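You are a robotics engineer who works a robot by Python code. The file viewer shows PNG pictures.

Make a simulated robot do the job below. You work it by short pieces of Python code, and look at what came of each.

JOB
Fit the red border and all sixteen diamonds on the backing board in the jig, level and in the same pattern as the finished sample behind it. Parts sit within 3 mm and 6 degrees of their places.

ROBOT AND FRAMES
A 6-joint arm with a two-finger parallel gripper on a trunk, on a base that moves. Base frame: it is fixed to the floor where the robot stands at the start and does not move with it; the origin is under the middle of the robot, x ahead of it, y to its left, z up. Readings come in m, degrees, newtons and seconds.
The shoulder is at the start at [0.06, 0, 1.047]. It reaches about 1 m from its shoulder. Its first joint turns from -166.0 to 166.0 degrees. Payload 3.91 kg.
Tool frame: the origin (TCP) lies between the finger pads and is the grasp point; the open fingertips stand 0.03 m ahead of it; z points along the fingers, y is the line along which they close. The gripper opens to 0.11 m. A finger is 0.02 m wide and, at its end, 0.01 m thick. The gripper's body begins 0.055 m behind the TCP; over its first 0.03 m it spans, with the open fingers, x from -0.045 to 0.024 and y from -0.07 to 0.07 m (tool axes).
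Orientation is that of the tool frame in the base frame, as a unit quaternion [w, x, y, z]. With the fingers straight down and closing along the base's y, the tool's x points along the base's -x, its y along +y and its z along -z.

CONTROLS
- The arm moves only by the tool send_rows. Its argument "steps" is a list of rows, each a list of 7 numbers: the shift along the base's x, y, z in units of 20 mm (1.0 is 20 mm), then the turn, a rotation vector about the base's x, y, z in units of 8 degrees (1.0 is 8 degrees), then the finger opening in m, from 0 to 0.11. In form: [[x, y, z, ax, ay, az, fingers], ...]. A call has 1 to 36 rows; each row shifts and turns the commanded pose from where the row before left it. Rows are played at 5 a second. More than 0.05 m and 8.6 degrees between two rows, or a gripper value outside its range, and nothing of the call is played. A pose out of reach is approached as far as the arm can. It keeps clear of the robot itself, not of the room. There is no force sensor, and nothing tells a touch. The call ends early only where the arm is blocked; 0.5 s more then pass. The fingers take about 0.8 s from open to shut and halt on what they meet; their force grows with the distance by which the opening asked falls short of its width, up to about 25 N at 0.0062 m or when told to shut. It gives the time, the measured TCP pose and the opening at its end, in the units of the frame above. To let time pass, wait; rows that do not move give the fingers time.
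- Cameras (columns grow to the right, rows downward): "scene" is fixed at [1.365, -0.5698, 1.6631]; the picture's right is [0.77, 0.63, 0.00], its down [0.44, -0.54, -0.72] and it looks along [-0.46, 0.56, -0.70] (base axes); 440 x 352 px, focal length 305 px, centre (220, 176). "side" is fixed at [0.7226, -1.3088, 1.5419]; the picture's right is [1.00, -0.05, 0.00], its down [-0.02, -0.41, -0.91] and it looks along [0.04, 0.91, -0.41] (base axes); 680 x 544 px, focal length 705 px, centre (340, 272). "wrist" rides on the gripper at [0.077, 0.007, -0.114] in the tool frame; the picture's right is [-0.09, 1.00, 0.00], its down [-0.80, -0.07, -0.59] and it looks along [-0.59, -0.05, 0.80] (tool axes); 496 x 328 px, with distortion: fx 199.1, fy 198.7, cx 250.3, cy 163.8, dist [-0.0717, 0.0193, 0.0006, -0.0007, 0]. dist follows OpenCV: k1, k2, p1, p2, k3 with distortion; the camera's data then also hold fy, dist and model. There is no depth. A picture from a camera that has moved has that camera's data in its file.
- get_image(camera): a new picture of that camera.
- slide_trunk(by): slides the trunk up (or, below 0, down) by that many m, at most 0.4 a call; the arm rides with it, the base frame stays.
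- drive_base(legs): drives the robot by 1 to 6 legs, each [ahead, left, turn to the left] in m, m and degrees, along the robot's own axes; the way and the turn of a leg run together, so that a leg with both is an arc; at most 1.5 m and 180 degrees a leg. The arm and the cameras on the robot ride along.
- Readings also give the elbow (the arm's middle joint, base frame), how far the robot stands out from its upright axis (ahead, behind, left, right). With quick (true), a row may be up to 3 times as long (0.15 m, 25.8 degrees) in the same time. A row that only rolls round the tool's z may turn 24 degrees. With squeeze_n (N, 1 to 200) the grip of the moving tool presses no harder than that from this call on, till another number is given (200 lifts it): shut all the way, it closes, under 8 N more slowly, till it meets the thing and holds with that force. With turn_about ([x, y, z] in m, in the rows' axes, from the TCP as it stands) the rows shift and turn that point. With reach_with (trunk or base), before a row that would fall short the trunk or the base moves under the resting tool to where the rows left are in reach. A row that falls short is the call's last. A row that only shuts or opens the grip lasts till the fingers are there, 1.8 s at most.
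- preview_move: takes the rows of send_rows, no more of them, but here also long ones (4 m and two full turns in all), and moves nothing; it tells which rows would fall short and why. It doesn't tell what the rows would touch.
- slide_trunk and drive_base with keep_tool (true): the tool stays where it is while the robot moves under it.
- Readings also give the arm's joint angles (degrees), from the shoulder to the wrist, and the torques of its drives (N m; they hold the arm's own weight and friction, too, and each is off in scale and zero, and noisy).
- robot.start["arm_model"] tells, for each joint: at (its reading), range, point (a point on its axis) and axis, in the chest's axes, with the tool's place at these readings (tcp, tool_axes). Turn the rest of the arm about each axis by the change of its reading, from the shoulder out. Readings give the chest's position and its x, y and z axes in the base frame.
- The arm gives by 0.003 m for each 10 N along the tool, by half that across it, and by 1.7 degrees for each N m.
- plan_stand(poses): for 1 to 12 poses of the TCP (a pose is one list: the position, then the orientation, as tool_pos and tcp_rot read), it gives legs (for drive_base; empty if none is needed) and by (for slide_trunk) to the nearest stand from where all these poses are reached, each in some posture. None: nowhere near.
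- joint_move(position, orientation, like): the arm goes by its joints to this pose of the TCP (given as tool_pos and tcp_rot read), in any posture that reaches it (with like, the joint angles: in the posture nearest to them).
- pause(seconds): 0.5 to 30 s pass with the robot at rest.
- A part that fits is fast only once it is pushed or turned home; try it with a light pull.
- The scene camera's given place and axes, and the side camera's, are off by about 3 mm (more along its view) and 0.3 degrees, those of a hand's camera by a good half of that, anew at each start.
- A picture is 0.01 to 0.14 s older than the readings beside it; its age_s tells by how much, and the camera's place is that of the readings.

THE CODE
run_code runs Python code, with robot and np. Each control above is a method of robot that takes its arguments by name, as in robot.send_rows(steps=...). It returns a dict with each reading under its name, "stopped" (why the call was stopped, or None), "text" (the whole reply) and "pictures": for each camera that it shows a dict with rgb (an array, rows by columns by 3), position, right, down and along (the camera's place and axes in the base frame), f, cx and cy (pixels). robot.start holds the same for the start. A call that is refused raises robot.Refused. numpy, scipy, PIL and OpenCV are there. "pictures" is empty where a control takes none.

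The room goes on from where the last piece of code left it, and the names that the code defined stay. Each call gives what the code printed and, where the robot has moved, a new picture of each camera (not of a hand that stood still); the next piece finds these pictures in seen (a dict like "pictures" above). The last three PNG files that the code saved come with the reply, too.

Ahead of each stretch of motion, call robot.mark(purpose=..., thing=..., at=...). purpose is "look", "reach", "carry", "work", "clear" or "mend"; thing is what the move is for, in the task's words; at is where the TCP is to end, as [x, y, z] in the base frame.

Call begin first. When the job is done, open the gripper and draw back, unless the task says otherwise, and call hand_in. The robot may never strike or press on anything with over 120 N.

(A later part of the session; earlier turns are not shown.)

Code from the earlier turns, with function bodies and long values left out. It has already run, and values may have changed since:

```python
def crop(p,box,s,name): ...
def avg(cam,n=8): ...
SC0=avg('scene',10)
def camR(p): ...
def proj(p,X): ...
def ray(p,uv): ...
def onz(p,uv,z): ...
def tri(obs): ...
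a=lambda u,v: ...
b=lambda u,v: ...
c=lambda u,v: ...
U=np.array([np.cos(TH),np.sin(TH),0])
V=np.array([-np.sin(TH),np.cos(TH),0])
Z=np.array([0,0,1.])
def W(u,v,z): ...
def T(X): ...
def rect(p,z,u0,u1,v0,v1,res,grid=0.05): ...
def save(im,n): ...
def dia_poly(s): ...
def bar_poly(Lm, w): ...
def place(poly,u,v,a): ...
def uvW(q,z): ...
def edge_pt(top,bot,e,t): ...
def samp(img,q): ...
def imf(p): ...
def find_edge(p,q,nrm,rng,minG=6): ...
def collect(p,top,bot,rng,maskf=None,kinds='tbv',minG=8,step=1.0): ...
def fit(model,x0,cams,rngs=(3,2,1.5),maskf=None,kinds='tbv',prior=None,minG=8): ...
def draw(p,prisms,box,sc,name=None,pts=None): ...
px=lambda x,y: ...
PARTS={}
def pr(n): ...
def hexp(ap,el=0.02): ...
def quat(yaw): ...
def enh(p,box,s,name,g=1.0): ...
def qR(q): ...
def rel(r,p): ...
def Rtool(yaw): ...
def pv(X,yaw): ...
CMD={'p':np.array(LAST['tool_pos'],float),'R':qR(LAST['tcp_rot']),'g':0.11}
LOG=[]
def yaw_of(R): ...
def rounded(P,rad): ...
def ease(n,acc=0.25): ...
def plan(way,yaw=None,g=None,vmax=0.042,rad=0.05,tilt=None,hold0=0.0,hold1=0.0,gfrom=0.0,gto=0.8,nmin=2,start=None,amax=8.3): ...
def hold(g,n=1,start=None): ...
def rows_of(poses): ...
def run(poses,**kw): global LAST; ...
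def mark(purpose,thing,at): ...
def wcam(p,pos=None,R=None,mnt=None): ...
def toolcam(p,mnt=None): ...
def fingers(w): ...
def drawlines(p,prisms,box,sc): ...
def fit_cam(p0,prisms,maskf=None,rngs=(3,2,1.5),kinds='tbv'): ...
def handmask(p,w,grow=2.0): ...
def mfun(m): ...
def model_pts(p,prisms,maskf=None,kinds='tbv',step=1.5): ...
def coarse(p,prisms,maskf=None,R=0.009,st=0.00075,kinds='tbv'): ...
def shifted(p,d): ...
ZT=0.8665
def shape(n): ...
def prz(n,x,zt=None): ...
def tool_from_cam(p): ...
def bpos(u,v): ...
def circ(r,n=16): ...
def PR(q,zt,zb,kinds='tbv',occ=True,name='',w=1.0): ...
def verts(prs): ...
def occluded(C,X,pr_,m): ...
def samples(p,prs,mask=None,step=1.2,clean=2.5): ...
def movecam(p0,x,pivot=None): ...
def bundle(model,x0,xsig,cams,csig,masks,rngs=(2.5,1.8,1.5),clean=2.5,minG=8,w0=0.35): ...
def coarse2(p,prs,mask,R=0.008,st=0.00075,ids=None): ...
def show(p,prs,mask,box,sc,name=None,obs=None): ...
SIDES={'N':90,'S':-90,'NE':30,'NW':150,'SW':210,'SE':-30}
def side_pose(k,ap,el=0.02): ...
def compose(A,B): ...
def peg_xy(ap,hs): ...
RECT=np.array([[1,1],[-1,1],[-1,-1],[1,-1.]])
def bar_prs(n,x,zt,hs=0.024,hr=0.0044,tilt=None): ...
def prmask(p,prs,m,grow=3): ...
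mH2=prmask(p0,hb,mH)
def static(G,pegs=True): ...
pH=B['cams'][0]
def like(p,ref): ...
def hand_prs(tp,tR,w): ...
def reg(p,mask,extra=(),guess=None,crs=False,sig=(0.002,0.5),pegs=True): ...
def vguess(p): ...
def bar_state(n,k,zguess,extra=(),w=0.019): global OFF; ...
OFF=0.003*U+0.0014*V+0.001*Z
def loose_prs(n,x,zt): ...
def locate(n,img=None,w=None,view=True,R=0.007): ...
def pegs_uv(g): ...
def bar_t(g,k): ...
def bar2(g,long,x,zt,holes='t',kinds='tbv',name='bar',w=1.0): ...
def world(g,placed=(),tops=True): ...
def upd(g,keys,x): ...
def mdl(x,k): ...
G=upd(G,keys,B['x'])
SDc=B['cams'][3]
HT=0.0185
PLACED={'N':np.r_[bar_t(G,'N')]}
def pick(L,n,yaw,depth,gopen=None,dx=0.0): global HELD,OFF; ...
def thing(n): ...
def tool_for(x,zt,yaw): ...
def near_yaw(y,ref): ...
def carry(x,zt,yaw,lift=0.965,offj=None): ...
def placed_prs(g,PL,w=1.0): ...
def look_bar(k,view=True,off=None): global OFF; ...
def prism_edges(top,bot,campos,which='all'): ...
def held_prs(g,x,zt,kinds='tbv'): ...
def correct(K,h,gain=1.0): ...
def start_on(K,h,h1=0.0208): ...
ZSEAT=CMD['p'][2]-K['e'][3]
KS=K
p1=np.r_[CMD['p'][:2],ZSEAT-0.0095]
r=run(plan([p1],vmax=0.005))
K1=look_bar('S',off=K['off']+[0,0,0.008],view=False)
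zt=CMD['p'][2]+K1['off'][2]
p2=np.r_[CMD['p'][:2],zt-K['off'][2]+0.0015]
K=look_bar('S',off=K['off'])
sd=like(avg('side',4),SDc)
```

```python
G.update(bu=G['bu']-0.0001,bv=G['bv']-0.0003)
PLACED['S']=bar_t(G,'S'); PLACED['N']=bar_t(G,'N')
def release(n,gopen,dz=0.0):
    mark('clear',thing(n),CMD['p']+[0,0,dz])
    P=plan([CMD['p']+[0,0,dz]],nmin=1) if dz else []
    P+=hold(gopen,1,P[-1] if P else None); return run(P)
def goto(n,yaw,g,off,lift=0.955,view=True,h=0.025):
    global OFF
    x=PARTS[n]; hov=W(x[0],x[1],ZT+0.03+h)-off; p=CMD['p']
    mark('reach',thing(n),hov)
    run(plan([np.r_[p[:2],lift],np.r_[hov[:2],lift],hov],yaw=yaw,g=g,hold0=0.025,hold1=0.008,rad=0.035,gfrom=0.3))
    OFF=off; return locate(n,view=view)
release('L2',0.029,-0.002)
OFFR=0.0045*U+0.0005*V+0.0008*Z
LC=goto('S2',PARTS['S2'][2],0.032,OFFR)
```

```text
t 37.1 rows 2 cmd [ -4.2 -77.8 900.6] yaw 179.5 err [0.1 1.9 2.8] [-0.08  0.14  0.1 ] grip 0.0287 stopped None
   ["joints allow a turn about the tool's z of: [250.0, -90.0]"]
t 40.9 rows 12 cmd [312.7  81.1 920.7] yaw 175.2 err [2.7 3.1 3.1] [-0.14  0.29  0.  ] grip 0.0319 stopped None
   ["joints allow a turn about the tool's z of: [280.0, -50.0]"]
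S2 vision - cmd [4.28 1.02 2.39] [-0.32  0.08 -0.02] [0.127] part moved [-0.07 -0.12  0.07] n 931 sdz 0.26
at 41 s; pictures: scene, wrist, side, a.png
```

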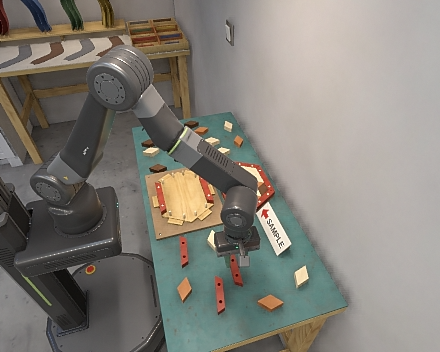

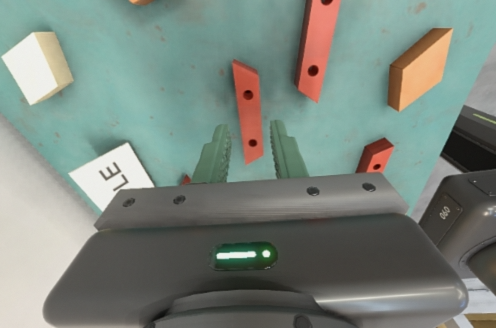

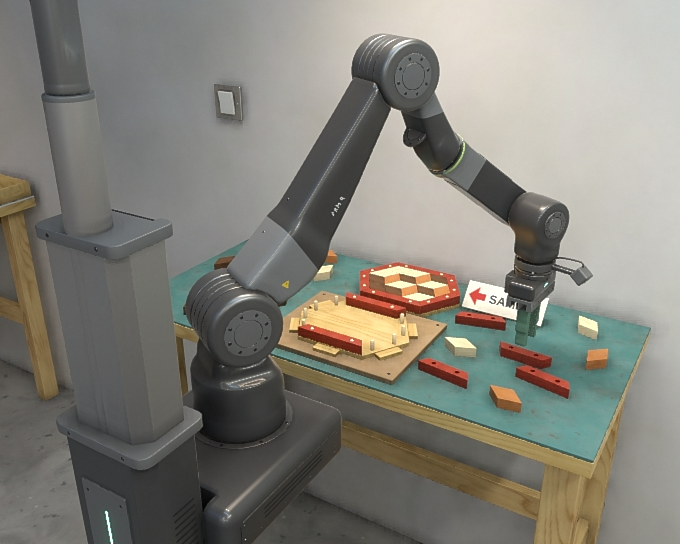

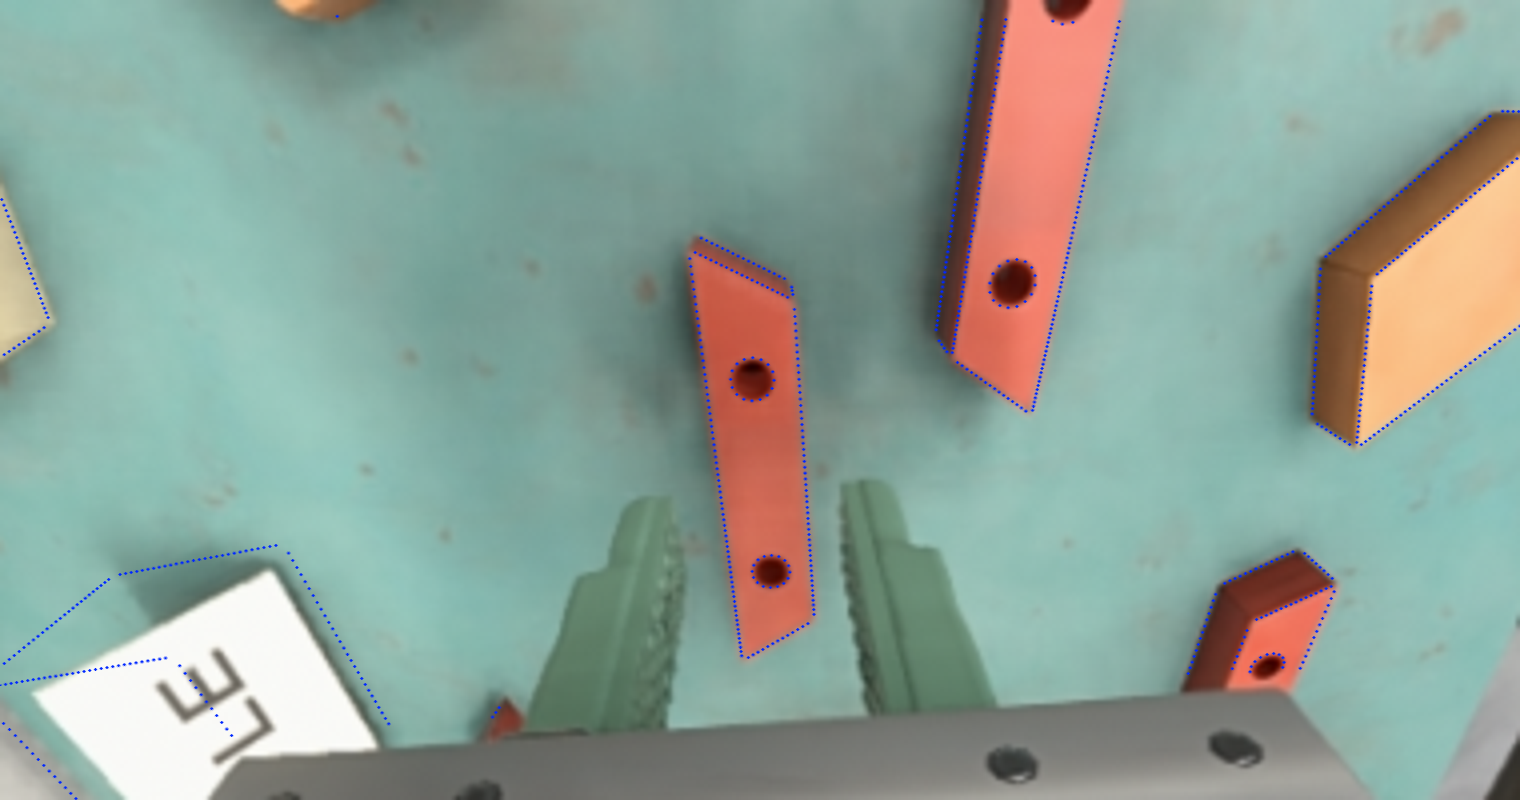

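```python
def pick_bar_to(L,n,k,offj):
    pick(L,n,near_yaw(L['ang'],CMD['yaw']) if abs(near_yaw(L['ang'],CMD['yaw'])-CMD['yaw'])<0.5 else near_yaw(L['ang']+np.pi,CMD['yaw']),0.011)
    t=bar_t(G,k); carry(t,G['zb']+G['ph']+0.0045+HT,near_yaw(t[2]-HELD['ang'],CMD['yaw']),offj=offj)
    return look_bar(k,off=offj)
K=pick_bar_to(LC,'S2','NE',0.0042*U-0.0003*V+0.0008*Z)
```

```text
t 42.8 rows 5 cmd [312.9  80.5 883.1] yaw 175.3 err [1.5 1.1 1.5] [-0.21  0.44 -0.19] grip 0.0191 stopped None
   ["joints allow a turn about the tool's z of: [280.0, -50.0]"]
S2 vision - cmd [3.78 0.42 0.89] [-0.41  0.06 -0.11] [0.155] part moved [ 0.05 -0.81 -0.39] n 749 sdz 0.23
held top centre in tool [ 0.64 -0.1  17.51] angle -0.37
t 46.0 rows 10 cmd [ 84.3  40.5 927.1] yaw 120.1 err [1.5 2.3 4.3] [0.09 0.24 0.02] grip 0.0191 stopped None
   ["joints allow a turn about the tool's z of: [200.0, -130.0]"]
vision - cmd [5.17 0.17 3.32] [-0.11  0.41  0.02] [0.16] board [ 0.44  0.26 -0.18] sd [0.18 0.18]
held - predicted [-0.22  0.17  0.    0.2 ] [0.22]  bar - target [ 0.06  0.62  0.2  26.91] torques [-0.84, -17.46, 1.45, -4.7, -0.68, -0.02, -0.04]
at 46 s; pictures: scene, wrist, side, a.png
```

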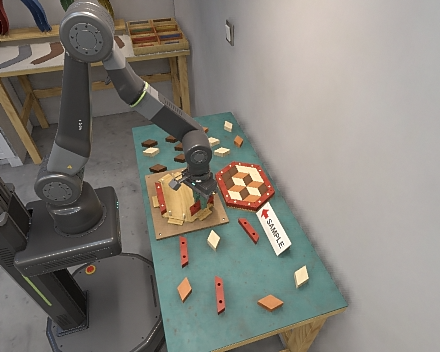

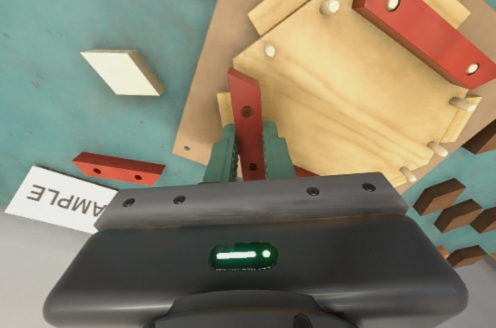

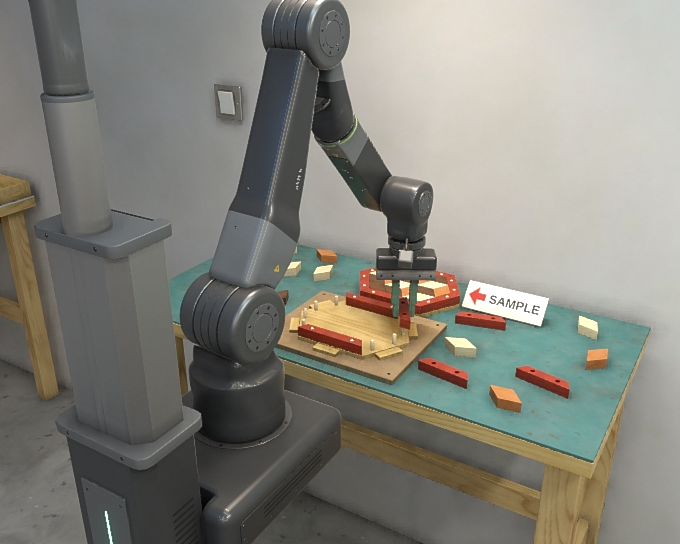

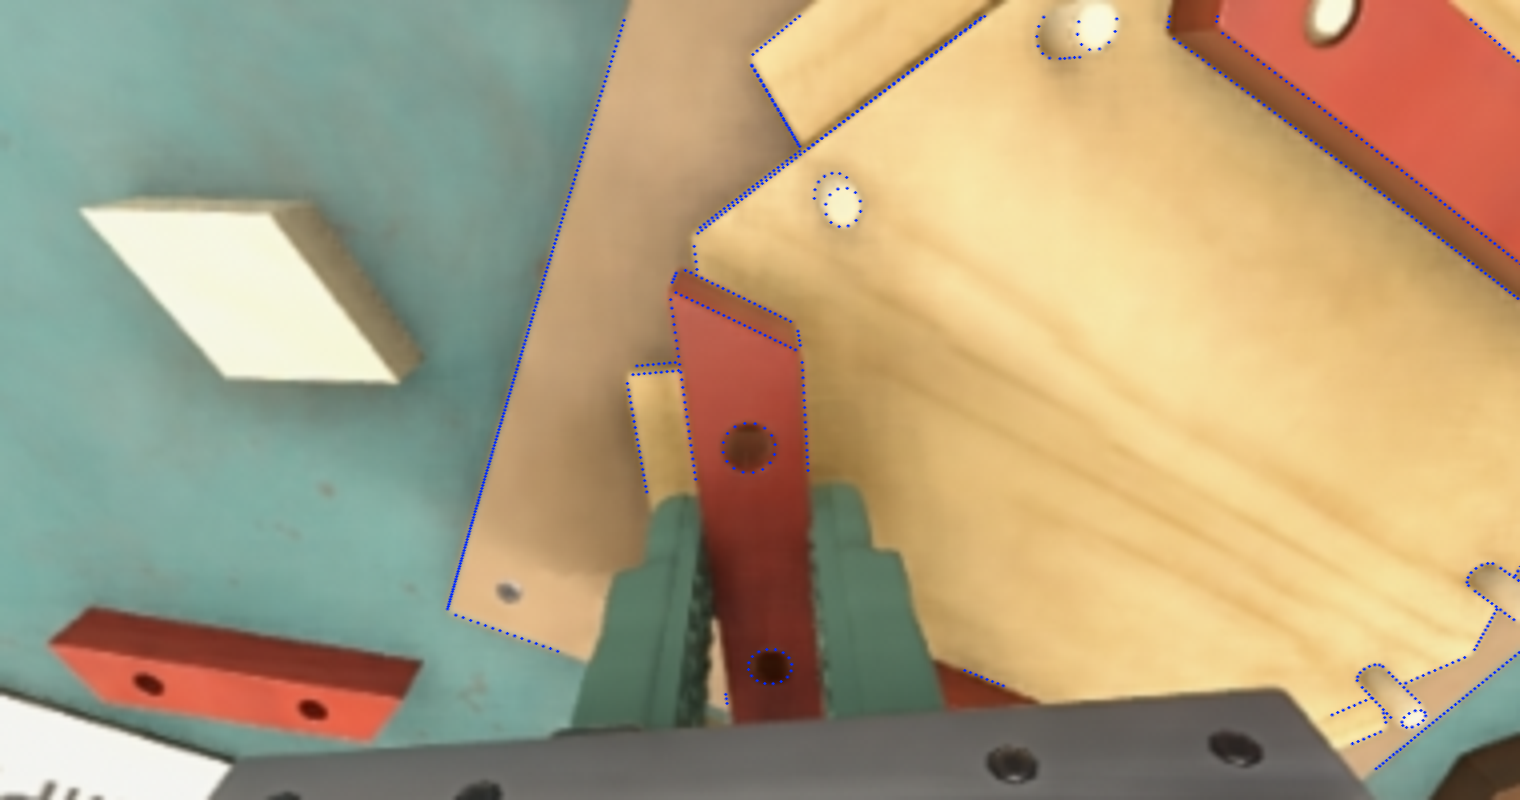

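```python
correct(K,0.0225)
K=look_bar('NE',off=K['off']-[0,0,0.001],view=False)
if np.hypot(*K['e'][:2])<0.0015 and K['e'][3]>0.0195:
    start_on(K,0.0145); K=look_bar('NE',off=K['off'])
```

```text
t 46.7 rows 3 cmd [ 84.2  39.9 922.6] yaw 119.9 err [1.4 2.5 3.8] [0.09 0.24 0.22] grip 0.0191 stopped None
   ["joints allow a turn about the tool's z of: [200.0, -130.0]"]
vision - cmd [ 5.21 -0.05  2.45] [-0.12  0.36  0.26] [0.158] board [ 0.44  0.31 -0.18] sd [0.18 0.18]
held - predicted [-0.23  0.21 -0.03  0.2 ] [0.246]  bar - target [ 0.05 -0.23  0.21 21.62] torques [-0.21, -17.73, 1.38, -4.1, -0.53, -0.02, -0.12]
t 47.7 rows 3 cmd [ 84.2  40.1 915.5] yaw 119.7 err [2.8 1.7 1.8] [ 0.17  0.32 -0.14] grip 0.0191 stopped None
   ["joints allow a turn about the tool's z of: [200.0, -130.0]"]
vision - cmd [ 5.45 -0.18  0.52] [-0.28  0.42  0.01] [0.157] board [ 0.56  0.21 -0.26] sd [0.17 0.16]
held - predicted [-0.24  0.07  0.07  0.12] [0.237]  bar - target [ 0.02 -0.1  -0.07 12.49] torques [-0.83, -17.77, 1.31, -3.85, -0.63, 0.03, -0.04]
at 48 s; pictures: scene, wrist, side, a.png
```

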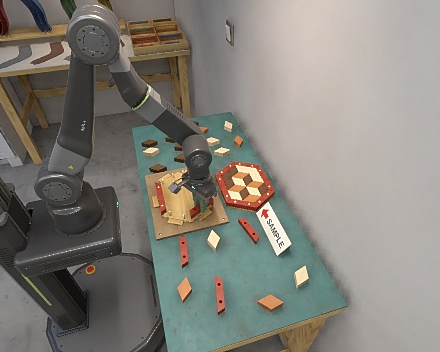

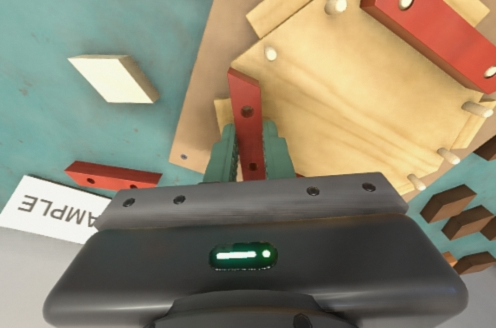

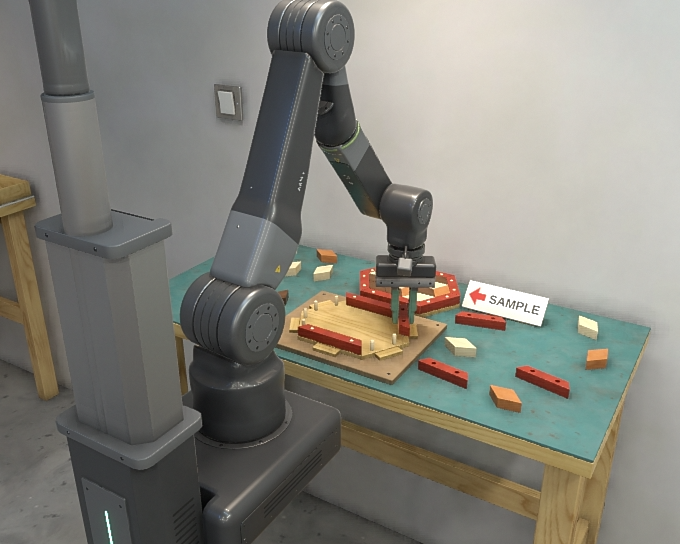

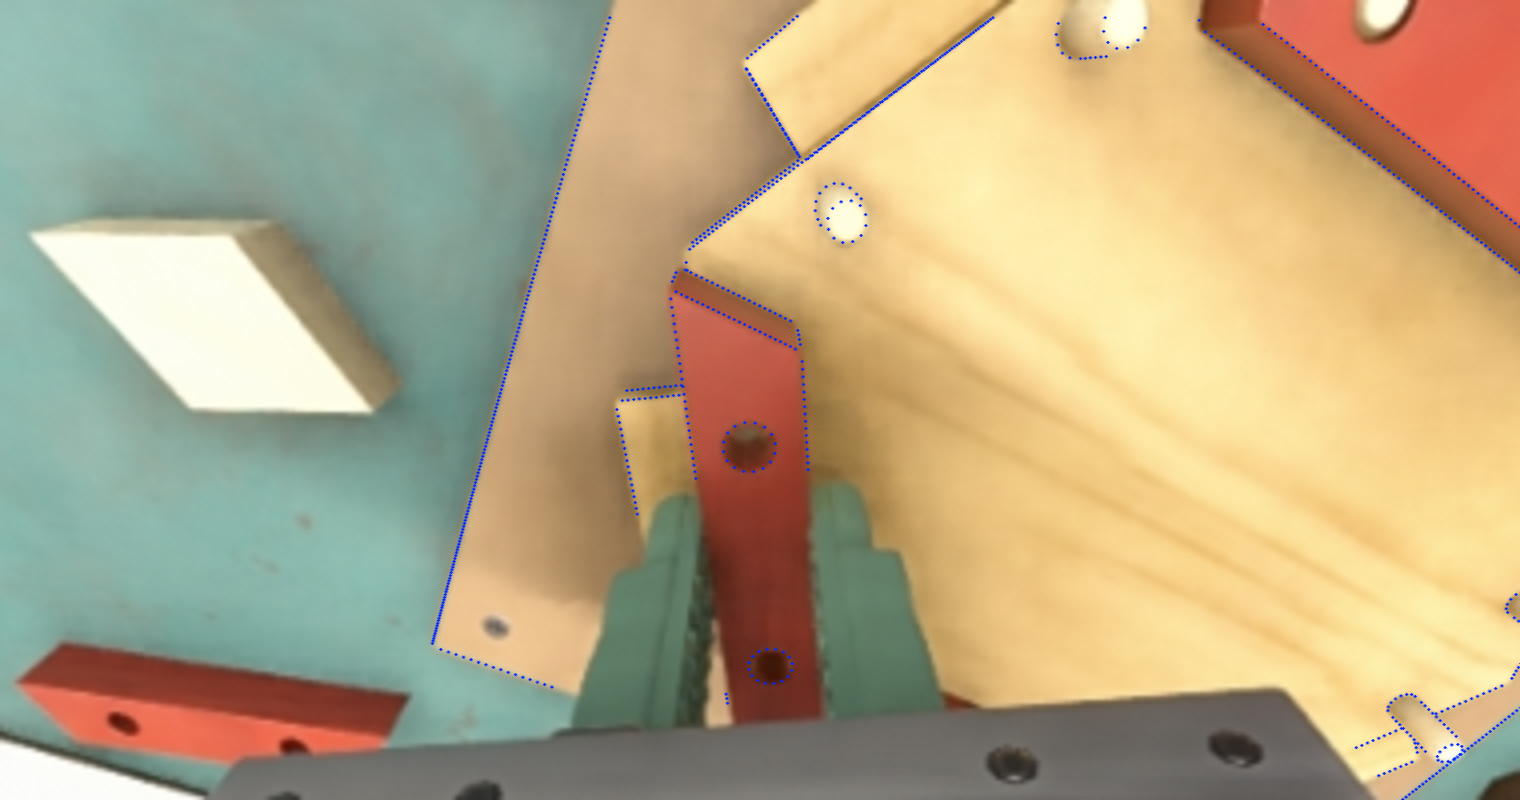

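```python
WV=[]
def seat_bar(K,k):
    n=HELD['n']; p2=CMD['p']+[0,0,-K['e'][3]-0.003]
    mark('work',thing(n),p2); run(plan([p2],vmax=0.006))
    K2=look_bar(k,off=K['off']+[0,0,0.0025],view=False); crop(K2['p'],(190,30,320,190),5,'b.png'); WV.append(K)
    assert abs(K2['e'][3])<0.0013,K2['e']
    G.update(bu=(G['bu']+K['g']['bu'])/2,bv=(G['bv']+K['g']['bv'])/2,ba=(G['ba']+K['g']['ba'])/2)
    for q in list(PLACED)+[k]: PLACED[q]=bar_t(G,q)
    release(n,0.029,0.002)
seat_bar(K,'NE')
LC=goto('S4',PARTS['S4'][2]+np.pi,0.032,OFFR)
```

```text
t 48.6 rows 4 cmd [ 84.2  40.1 900. ] yaw 119.7 err [0.4 0.8 6.1] [ 0.17  0.16 -0.06] grip 0.0191 stopped None
   ["joints allow a turn about the tool's z of: [200.0, -130.0]"]
vision - cmd [ 5.39 -0.56  4.38] [-0.17  0.36 -0.01] [0.142] board [ 0.54  0.11 -0.27] sd [0.19 0.19]
held - predicted [-0.08 -0.07  0.49 -0.63] [0.224]  bar - target [ 0.17 -0.47  0.34  0.11] torques [-0.67, -13.51, 1.38, -2.32, 0.02, 0.08, -0.18]
t 49.5 rows 2 cmd [ 84.2  40.1 902. ] yaw 119.7 err [ 1.3  2.3 -0. ] [ 0.09  0.24 -0.06] grip 0.0291 stopped None
   ["joints allow a turn about the tool's z of: [200.0, -130.0]"]
t 52.4 rows 9 cmd [211.  -45.9 920.7] yaw 171.5 err [ 1.6  1.1 -2.2] [-0.   -0.   -0.06] grip 0.0319 stopped None
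   ["joints allow a turn about the tool's z of: [280.0, -60.0]"]
S4 vision - cmd [ 2.73  0.02 -1.95] [-0.24 -0.09  0.16] [0.085] part moved [-0.2  -0.1   0.28] n 330 sdz 0.64
at 52 s; pictures: scene, wrist, side, b.png, a.png
```

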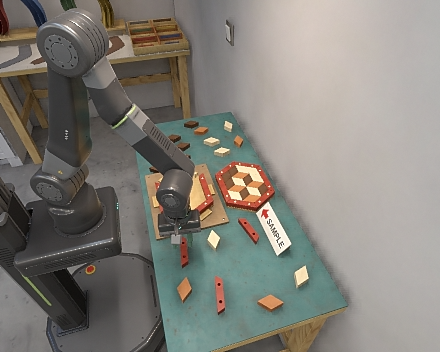

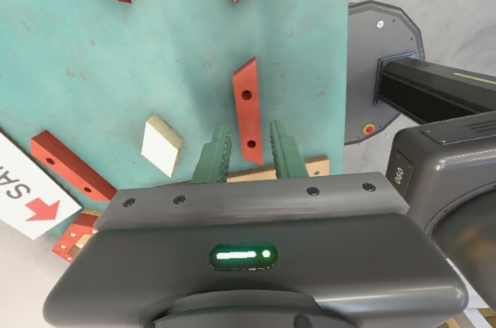

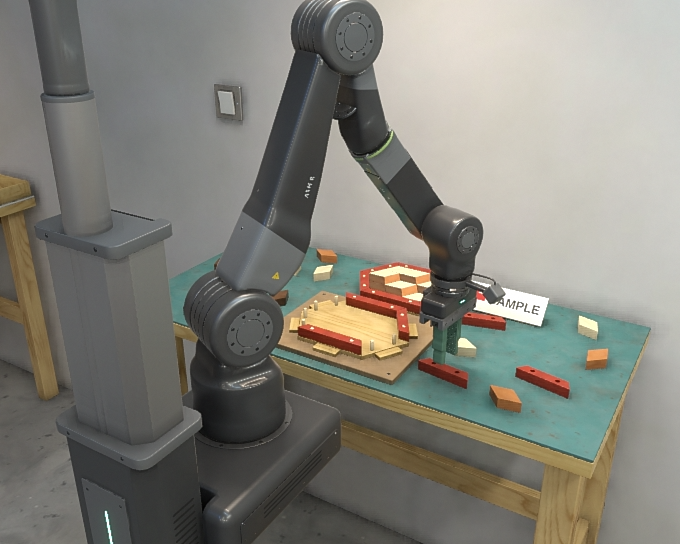

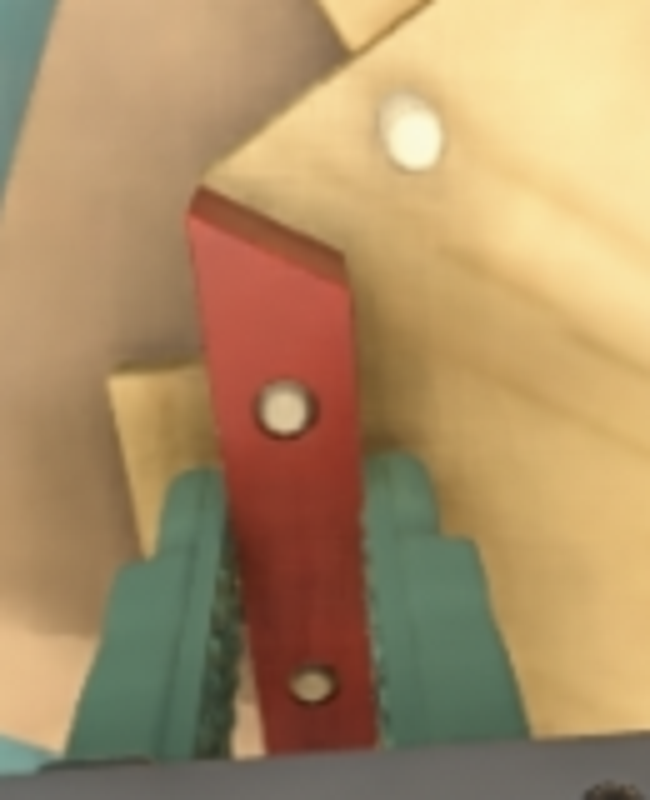

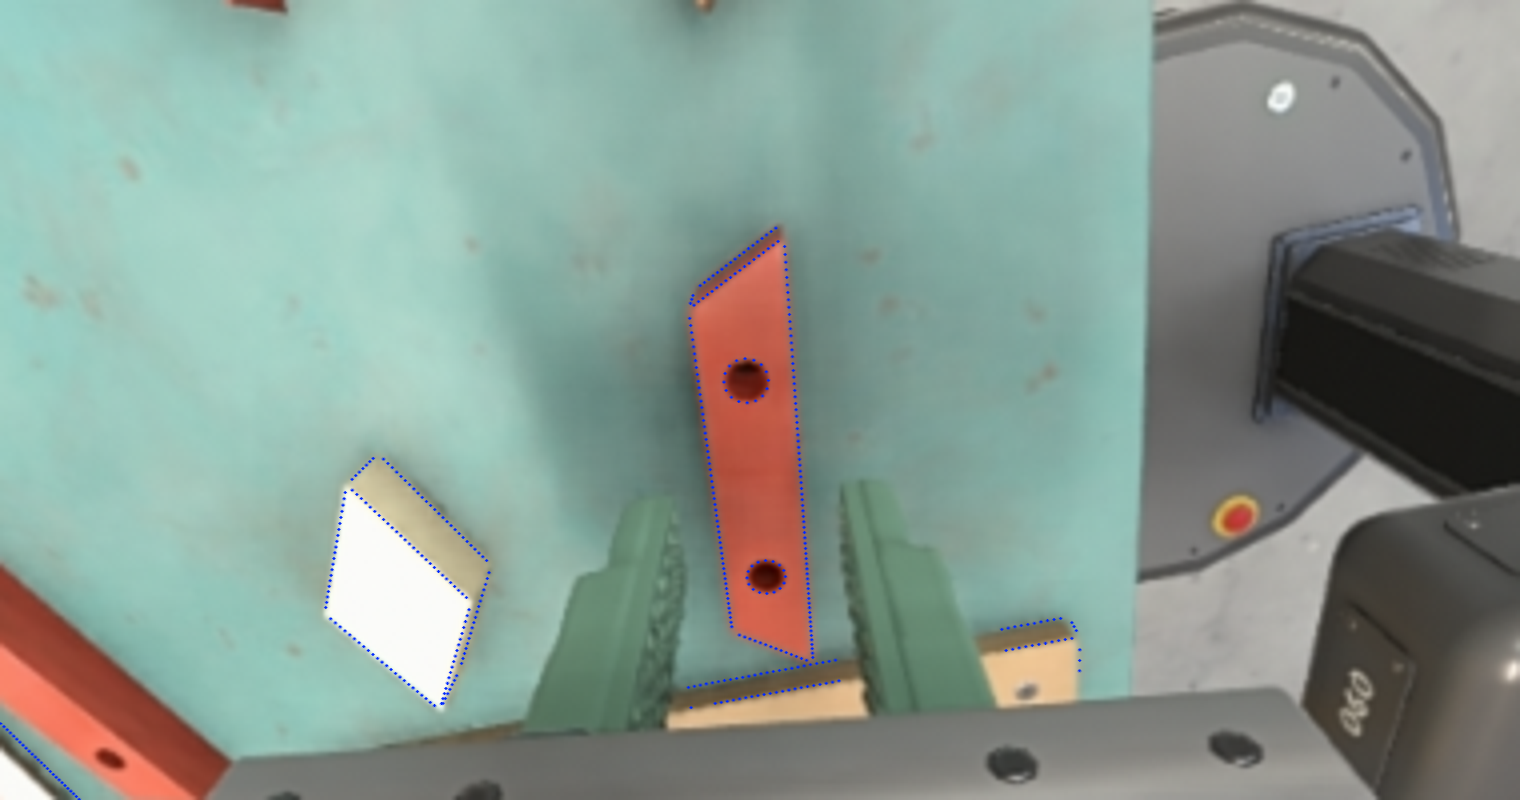

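```python
LC['c']=LC['c']-[0,0,0.0012]
K=pick_bar_to(LC,'S4','SW',0.005*U-0.0008*V+0.0008*Z)
for c_,r_ in LOG: print(r_['time_s'],((T(r_['tool_pos'])-T(c_['p']))*1000).round(1),r_['chest position'],r_['trunk travel left (down, up)'],r_['chest axes'][2])
```

```text
t 54.3 rows 5 cmd [212.6 -45.5 886.3] yaw 171.6 err [1.9 1.5 1.6] [-0.07  0.15 -0.18] grip 0.0188 stopped None
   ["joints allow a turn about the tool's z of: [280.0, -60.0]"]
S4 vision - cmd [ 3.66  0.36 -0.57] [-0.16  0.11  0.07] [0.144] part moved [-0.23  0.1   0.4 ] n 222 sdz 0.64
held top centre in tool [-0.9   0.22 19.19] angle -179.79
t 57.1 rows 12 cmd [-93.6 -38.5 928.7] yaw 119.4 err [-0.3  2.8  2.9] [-0.15  0.33 -0.16] grip 0.0188 stopped None
   ["joints allow a turn about the tool's z of: [170.0, -170.0]"]
vision - cmd [2.5  0.14 0.29] [-0.49  0.1  -0.19] [0.141] board [-0.44  0.   -0.11] sd [0.23 0.21]
held - predicted [-0.2   0.22  0.2  -0.57] [0.264]  bar - target [-2.21  0.82  0.12 23.11] torques [-0.33, -14.53, 1.3, -3.84, -0.56, 0.01, -0.11]
7.2 [ 1.6  1.6 -0.4] [0.5706, -0.417, 1.0473] [-0.462, 0.078] [-0.0009, 0.0014, 1.0]
8.7 [1.  0.7 1.8] [0.5705, -0.4168, 1.0473] [-0.462, 0.078] [-0.001, 0.0015, 1.0]
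12.6 [-0.5  3.5  1.8] [0.5719, -0.4174, 1.0475] [-0.462, 0.078] [0.0005, 0.0009, 1.0]
14.6 [-0.2  1.9  1.8] [0.5721, -0.4182, 1.0467] [-0.462, 0.078] [0.0008, 0.0015, 1.0]
15.4 [1.1 2.9 2.4] [0.5718, -0.4186, 1.0471] [-0.462, 0.078] [0.0006, 0.0013, 1.0]
18.2 [0.5 4.  9.6] [0.5721, -0.4181, 1.0483] [-0.462, 0.078] [0.0003, 0.0003, 1.0]
19.1 [0.4 3.6 1.3] [0.5723, -0.4182, 1.0455] [-0.462, 0.078] [0.0008, 0.0013, 1.0]
20.2 [1.  1.1 0.7] [0.572, -0.4186, 1.0457] [-0.462, 0.078] [0.0005, 0.001, 1.0]
23.5 [0.4 0.8 1.7] [0.5728, -0.4182, 1.0468] [-0.462, 0.078] [0.0015, 0.0005, 1.0]
25.1 [ 3.1 -0.6  0.3] [0.5729, -0.4182, 1.0467] [-0.462, 0.078] [0.0017, 0.0005, 1.0]
28.7 [1.5 0.8 2.8] [0.571, -0.4182, 1.0473] [-0.462, 0.078] [0.0002, 0.0005, 1.0]
30.8 [1.2 0.9 2.2] [0.5709, -0.4183, 1.0473] [-0.462, 0.078] [0.0001, 0.0004, 1.0]
31.8 [2.2 1.4 1. ] [0.5709, -0.4183, 1.0473] [-0.462, 0.078] [0.0001, 0.0004, 1.0]
33.2 [1.2 1.  8.5] [0.5706, -0.4184, 1.0475] [-0.462, 0.078] [0.0, -0.0002, 1.0]
33.9 [2.2 1.1 2.1] [0.5714, -0.418, 1.0472] [-0.462, 0.078] [0.0002, 0.0005, 1.0]
35.0 [2.1 1.8 9. ] [0.5697, -0.4189, 1.0474] [-0.462, 0.078] [-0.0003, -0.0002, 1.0]
35.9 [0.6 2.5 2.3] [0.5708, -0.4181, 1.0463] [-0.462, 0.078] [0.0001, 0.0004, 1.0]
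37.1 [0.1 1.9 2.8] [0.5709, -0.4181, 1.0465] [-0.462, 0.078] [0.0002, 0.0005, 1.0]
40.9 [2.7 3.1 3.1] [0.5731, -0.4179, 1.0475] [-0.462, 0.078] [0.0014, 0.0003, 1.0]
42.8 [1.5 1.1 1.5] [0.5732, -0.4178, 1.0475] [-0.462, 0.078] [0.0015, 0.0004, 1.0]
46.0 [1.5 2.3 4.3] [0.572, -0.4189, 1.0471] [-0.462, 0.078] [0.0007, 0.0006, 1.0]
46.7 [1.4 2.5 3.8] [0.5721, -0.4189, 1.0471] [-0.462, 0.078] [0.0007, 0.0007, 1.0]
47.7 [2.8 1.7 1.8] [0.5721, -0.4188, 1.0471] [-0.462, 0.078] [0.0008, 0.0007, 1.0]
48.6 [0.4 0.8 6.1] [0.5716, -0.4193, 1.0473] [-0.462, 0.078] [0.0003, 0.0003, 1.0]
49.5 [ 1.3  2.3 -0. ] [0.5721, -0.4188, 1.047] [-0.462, 0.078] [0.0007, 0.0007, 1.0]
52.4 [ 1.6  1.1 -2.2] [0.5723, -0.4194, 1.0471] [-0.462, 0.078] [0.0009, 0.0002, 1.0]
54.3 [1.9 1.5 1.6] [0.5724, -0.4194, 1.0471] [-0.462, 0.078] [0.001, 0.0002, 1.0]
57.1 [-0.3  2.8  2.9] [0.5699, -0.4181, 1.0473] [-0.462, 0.078] [0.0, 0.0007, 1.0]
at 57 s; pictures: scene, wrist, side, a.png
```

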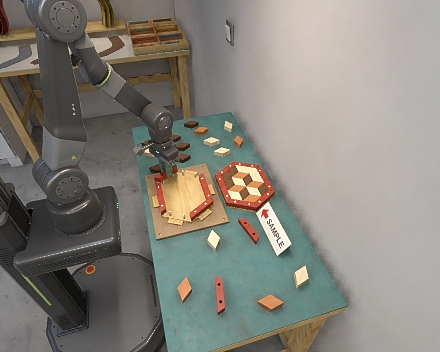

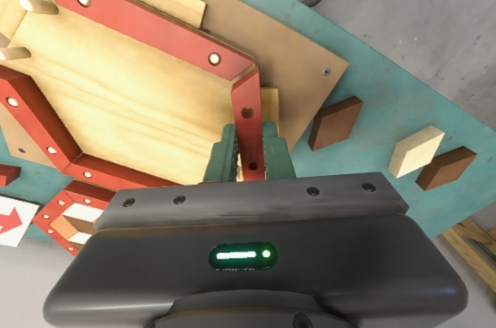

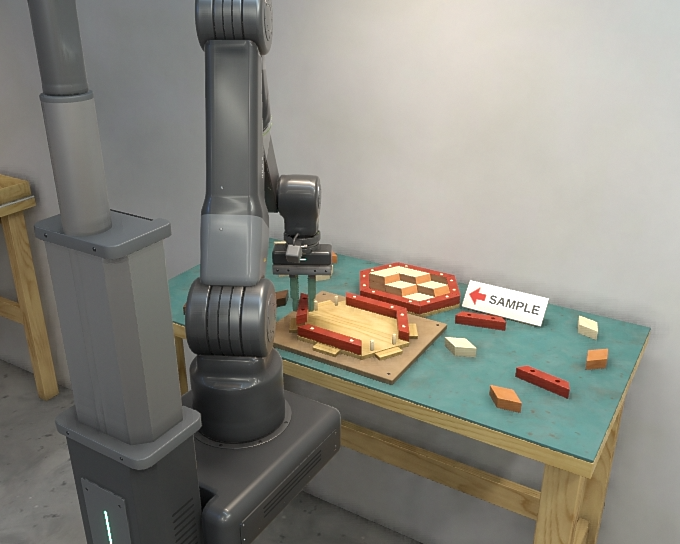

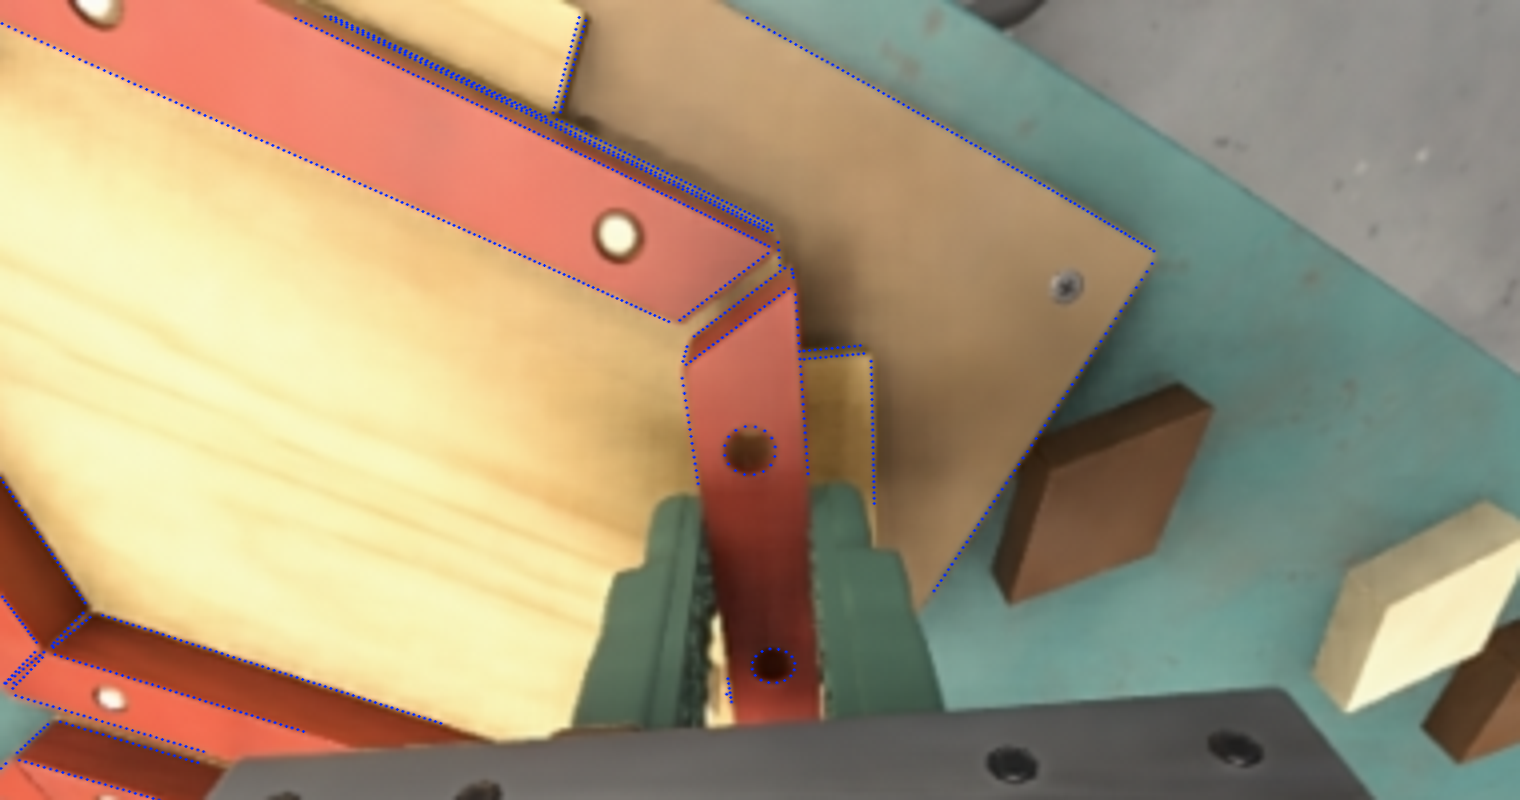

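```python
import time
def world(g,placed=(),tops=True):
    B=[g['bu'],g['bv'],g['ba']]; J=[g['ju'],g['jv'],g['ja']]
    out=[PR(place(hexp(g['apb']),*B),g['zb'],g['zj'],name='board',kinds='t'),PR(place(RECT*[g['jx'],g['jy']],*J),g['zjo'],0.8485,kinds='t',name='jig',w=0.5),
       PR(place(hexp(g['sap']),g['su'],g['sv'],g['sa']),g['zs'],g['zs']-0.018,kinds='t',name='sample',w=0.6)]
    for k in SIDES: out.append(PR(place(RECT*[g['cl'],g['cw']],*compose(J,side_pose(k,g['cap']))),g['zj']+g['ch'],g['zj'],kinds='t',name='cleat',w=0.5))
    for k,qs in pegs_uv(g).items():
        for q in qs:
            if k not in placed: out.append(PR(circ(g['pr'])+q,g['zb']+g['ph']-0.0015,g['zb'],kinds='bv',name='peg'))
            if tops: out.append(PR(circ(g['ptr'],16)+q,g['zb']+g['ph'],g['zb']+g['ph']-0.001,kinds='t',occ=False,name='pegtop',w=1.0 if k in placed else 0.7))
    return out
def placed_prs(g,PL,w=1.0):
    out=[]
    for k,x in PL.items():
        if k in SIDES: out+=bar2(g,k in('N','S'),x,g['zb']+g['HT'],holes='',name=k,w=w)[:1]
        else: out.append(PR(place(dia_poly(g['side']),*x[:3]),g['zb']+g['HT'],g['zb'],name=k,w=w))
    return out
def bundle(model,x0,xsig,cams,csig,masks,rngs=(2.5,1.8,1.5),clean=2.5,minG=8,w0=0.35,camf=None,nit=2):
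    x0=np.array(x0,float); nx=len(x0); xsig=np.array(xsig,float); free=[k for k in range(len(cams)) if csig[k] is not None]
    sig=np.r_[xsig,np.concatenate([np.r_[np.ones(3)*csig[k][0],np.radians(np.ones(3)*csig[k][1])] for k in free]) if free else []]
    y=np.zeros(len(sig))
    for p in cams: imf(p)
    def unpack(y):
        v=y*sig; cs=list(cams); x=x0+v[:nx]
        for i,k in enumerate(free): cs[k]=movecam(cams[k],v[nx+6*i:nx+6*i+6])
        if camf: cs=[camf(x,k,p) for k,p in enumerate(cs)]
        return x,cs
    for rng in rngs:
        x,cs=unpack(y); obs=[]
        for k,p in enumerate(cs):
            s=samples(p,model(x,k),masks[k],clean=clean); off,g,ok=find_edge(p,s['q'],s['n'],rng,minG)
            s['qo']=s['q']+s['n']*off[:,None]; s['w']=np.minimum(g/35,1)*s['wt']; obs.append({a_:v[ok] for a_,v in s.items()})
        def res(y,VX=None):
            x,cs=unpack(y); r=[]
            for k,(p,s) in enumerate(zip(cs,obs)):
                Vx=verts(model(x,k)) if VX is None else VX[k]; X=Vx[s['ia']]*(1-s['t'][:,None])+Vx[s['ib']]*s['t'][:,None]; r.append(((proj(p,X)-s['qo'])*s['n']).sum(1))
            return np.concatenate(r)
        w=np.concatenate([s['w'] for s in obs])
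        VX=[verts(model(x,k)) for k in range(len(cs))]; r0=res(y,VX); E=np.eye(len(y))
        J=np.stack([(res(y+1e-3*E[i],VX if i>=nx else None)-r0)/1e-3 for i in range(len(y))],1); dy=np.zeros(len(y))
        for j in range(20):
            r=r0+J@dy; fs=max(0.3,rng*0.5**(j/2)); ww=(w/(w0*2))**2/(1+(r/fs)**2)
            A=J.T@(J*ww[:,None])+E; dy=np.linalg.solve(A,-J.T@(ww*r0)-y)
        y=y+dy
    x,cs=unpack(y); r=res(y); o=0
    for s in obs: s['r']=r[o:o+len(s['w'])]; o+=len(s['w'])
    return dict(x=x,cams=cs,obs=obs,sd=(np.sqrt(np.diag(np.linalg.inv(A)))*sig),rms=[round(float(np.median(np.abs(s['r']))),3) if len(s['r']) else None for s in obs])
views=[(pH,mH2,[]),(KS['p'],KS['m'],['N']),(WV[0]['p'],WV[0]['m'],['N','S']),(K['p'],K['m'],['N','S','NE'])]
keys=['apb','pap','pr','ph','ptr','zjo','jx','jy','ju','jv','ja','su','sv','sa','zs','sap','ch','cap','cw','cl','HT','LL','LS','bw']
sg=[.001,.001,.001,.002,.001,.002,.002,.002,.002,.002,.01,.002,.002,.01,.002,.001,.002,.002,.002,.002,.001,.001,.001,.0005]
nk=len(keys); bars=['N','S','NE']
def mdl(x,k):
    g=upd(G,keys,x[:nk])
    if k>=4: return world(upd(g,['bu','bv','ba'],x[nk+4:nk+7]+[G['bu'],G['bv'],G['ba']]),tops=False)
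    g=upd(g,['bu','bv','ba'],x[nk+4+3*k:nk+7+3*k]+[G['bu'],G['bv'],G['ba']])
    return world(g,views[k][2])+placed_prs(g,{q:bar_t(g,q)+x[nk+16+3*i:nk+19+3*i] for i,q in enumerate(bars) if q in views[k][2]})
def camf(x,k,p):
    if k>=4: return p
    p=dict(p); p['f']=199.1*(1+x[nk]); p['fy']=198.7*(1+x[nk]); p['cx']=250.3+x[nk+1]; p['cy']=163.8+x[nk+2]; p['dist']=np.array([-0.0717+x[nk+3],0.0193,0.0006,-0.0007,0]); return p
t0=time.time()
B=bundle(mdl,[G[k] for k in keys]+[0]*25,sg+[.004,1,1,.003]+[.0005,.0005,.005]*4+[.0004,.0004,.006]*3,[v[0] for v in views]+[SC0,SDc],[(0.002,0.5)]*4+[None,(0.001,0.05)],[v[1] for v in views]+[None,None],clean=1.8,rngs=(1.8,1.5,1.2),camf=camf)
print(time.time()-t0,{k:round(float(v)*1000,2) for k,v in zip(keys,B['x'])},B['rms']); print('intr',B['x'][nk:nk+4],B['sd'][nk:nk+4]); print((B['x'][nk+4:].reshape(-1,3)*[1000,1000,57.3]).round(2))
```

```text
5.04142689704895 {'apb': 89.19, 'pap': 79.62, 'pr': 3.92, 'ph': 19.39, 'ptr': 3.19, 'zjo': 857.94, 'jx': 149.81, 'jy': 119.59, 'ju': -0.24, 'jv': 0.34, 'ja': -3.72, 'su': 11.86, 'sv': 222.72, 'sa': -4.05, 'zs': 874.93, 'sap': 89.75, 'ch': 6.54, 'cap': 98.75, 'cw': 9.25, 'cl': 24.87, 'HT': 19.29, 'LL': 130.74, 'LS': 91.17, 'bw': 19.87} [0.077, 0.107, 0.112, 0.082, 0.13, 0.114]
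intr [-0.00142336  0.1228216  -0.33922562  0.00091773] [0.00213104 0.31927197 0.47801342 0.00096261]
[[-0.12  0.01  0.1 ]
 [-0.36  0.19  0.06]
 [ 0.28 -0.13 -0.21]
 [ 0.14  0.24 -0.19]
 [ 0.12  0.05  0.03]
 [-0.11  0.29 -0.01]
 [ 0.18 -0.04  0.24]]
at 57 s; pictures: none, as the robot has not moved
```

```python
def placed_prs(g,PL,w=1.0):
    out=[]
    for k,x in PL.items():
        if k in SIDES: out+=bar2(g,k in('N','S'),x,g['zb']+g['HT'],holes='',name=k,w=w,kinds='t')[:1]
        else: out.append(PR(place(dia_poly(g['side']),*x[:3]),g['zb']+g['HT'],g['zb'],name=k,w=w,kinds='t'))
    return out
B=bundle(mdl,[G[k] for k in keys]+[0]*25,sg+[1e-6]*4+[.0005,.0005,.005]*4+[.0004,.0004,.006]*3,[v[0] for v in views]+[SC0,SDc],[(0.002,0.5)]*4+[None,(0.001,0.05)],[v[1] for v in views]+[None,None],clean=2.2,rngs=(1.8,1.5,1.2))
print({k:round(float(v)*1000,2) for k,v in zip(keys,B['x'])},B['rms'],B['sd'][20]*1000); print((B['x'][nk+4:].reshape(-1,3)*[1000,1000,57.3]).round(2))
G=upd(G,keys,B['x'][:nk]); SDc=B['cams'][5]; G['HT']=min(G['HT'],0.0188); HT=G['HT']
dB=B['x'][nk+13:nk+16]; G.update(bu=G['bu']+dB[0],bv=G['bv']+dB[1],ba=G['ba']+dB[2])
for q in PLACED: PLACED[q]=bar_t(G,q)
K=look_bar('SW',off=K['off'])
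```

```text
{'apb': 89.17, 'pap': 79.57, 'pr': 3.92, 'ph': 19.52, 'ptr': 3.19, 'zjo': 857.96, 'jx': 149.81, 'jy': 119.57, 'ju': -0.28, 'jv': 0.38, 'ja': -3.78, 'su': 11.86, 'sv': 222.78, 'sa': -4.63, 'zs': 875.04, 'sap': 89.79, 'ch': 6.55, 'cap': 98.75, 'cw': 9.25, 'cl': 24.86, 'HT': 19.65, 'LL': 130.72, 'LS': 91.15, 'bw': 19.8} [0.074, 0.103, 0.117, 0.084, 0.125, 0.113] 0.21770417837745665
[[-0.13  0.05  0.11]
 [-0.35  0.16  0.05]
 [ 0.29 -0.12 -0.21]
 [ 0.11  0.14 -0.16]
 [ 0.13 -0.29  0.  ]
 [ 0.16  0.31 -0.06]
 [-0.09 -0.18  0.23]]
vision - cmd [ 2.83 -0.14  0.68] [-0.43  0.25 -0.16] [0.089] board [-0.31 -0.16 -0.04] sd [0.2  0.15]
held - predicted [-0.26  0.4   0.09 -0.6 ] [0.214]  bar - target [-2.21  0.6   0.13 23.17] torques [-0.33, -14.53, 1.3, -3.84, -0.56, 0.01, -0.11]
at 57 s; pictures: a.png
```

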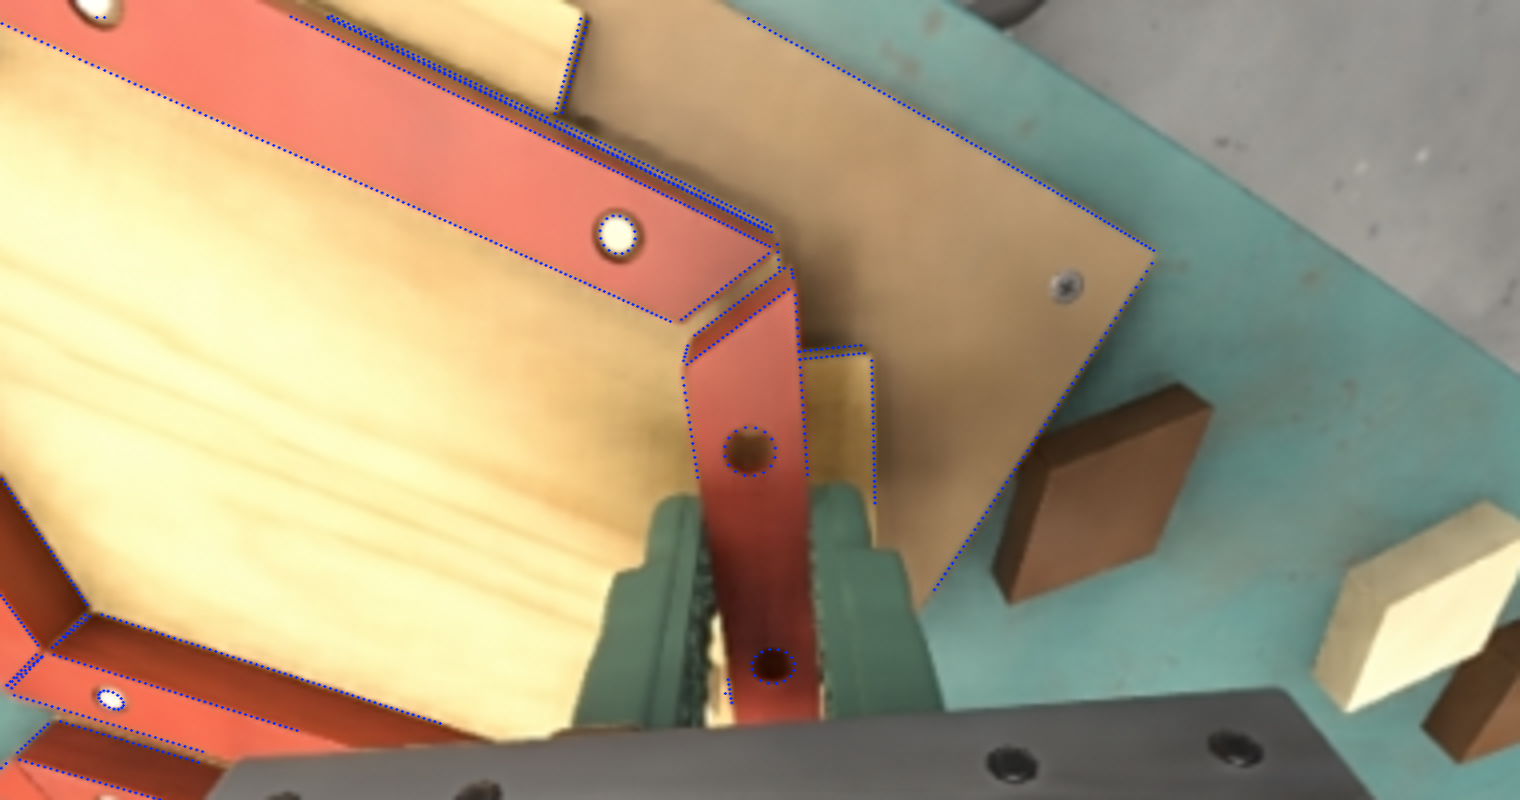

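```python
def align_and_start(K,k):
    if np.hypot(*K['e'][:2])>0.0009 or K['e'][3]>0.0245 or abs(K['e'][2])>0.012:
        correct(K,0.0225); K=look_bar(k,off=K['off'],view=False)
    assert np.hypot(*K['e'][:2])<0.0018 and K['e'][3]>0.0185,K['e']
    start_on(K,0.0145); o=K['off']; K=look_bar(k,off=o); return K
K=align_and_start(K,'SW')
```

```text
t 57.8 rows 3 cmd [-91.4 -39.1 928.1] yaw 119.2 err [-0.   2.5  2.3] [-0.07  0.25 -0.03] grip 0.0188 stopped None
   ["joints allow a turn about the tool's z of: [170.0, -170.0]"]
vision - cmd [ 2.87 -1.09  0.83] [-0.35  0.22  0.05] [0.095] board [-0.38 -0.19 -0.  ] sd [0.19 0.14]
held - predicted [ 0.01 -0.13  0.2  -0.3 ] [0.229]  bar - target [ 0.36 -1.37  0.29 22.95] torques [-0.41, -14.19, 1.34, -3.44, -0.52, 0.03, -0.04]
t 58.8 rows 3 cmd [-91.8 -37.8 919.6] yaw 118.9 err [-0.4  0.3  0.3] [-0.16  0.17 -0.23] grip 0.0188 stopped None
   ["joints allow a turn about the tool's z of: [170.0, -170.0]"]
vision - cmd [ 2.7  -2.07 -0.42] [-0.43  0.2  -0.1 ] [0.084] board [-0.44 -0.3  -0.05] sd [0.18 0.15]
held - predicted [-0.34  0.51  0.04 -0.67] [0.238]  bar - target [-0.41 -0.32 -0.26 12.87] torques [-0.98, -14.42, 1.3, -3.05, -0.38, 0.02, -0.03]
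at 59 s; pictures: scene, wrist, side, a.png
```

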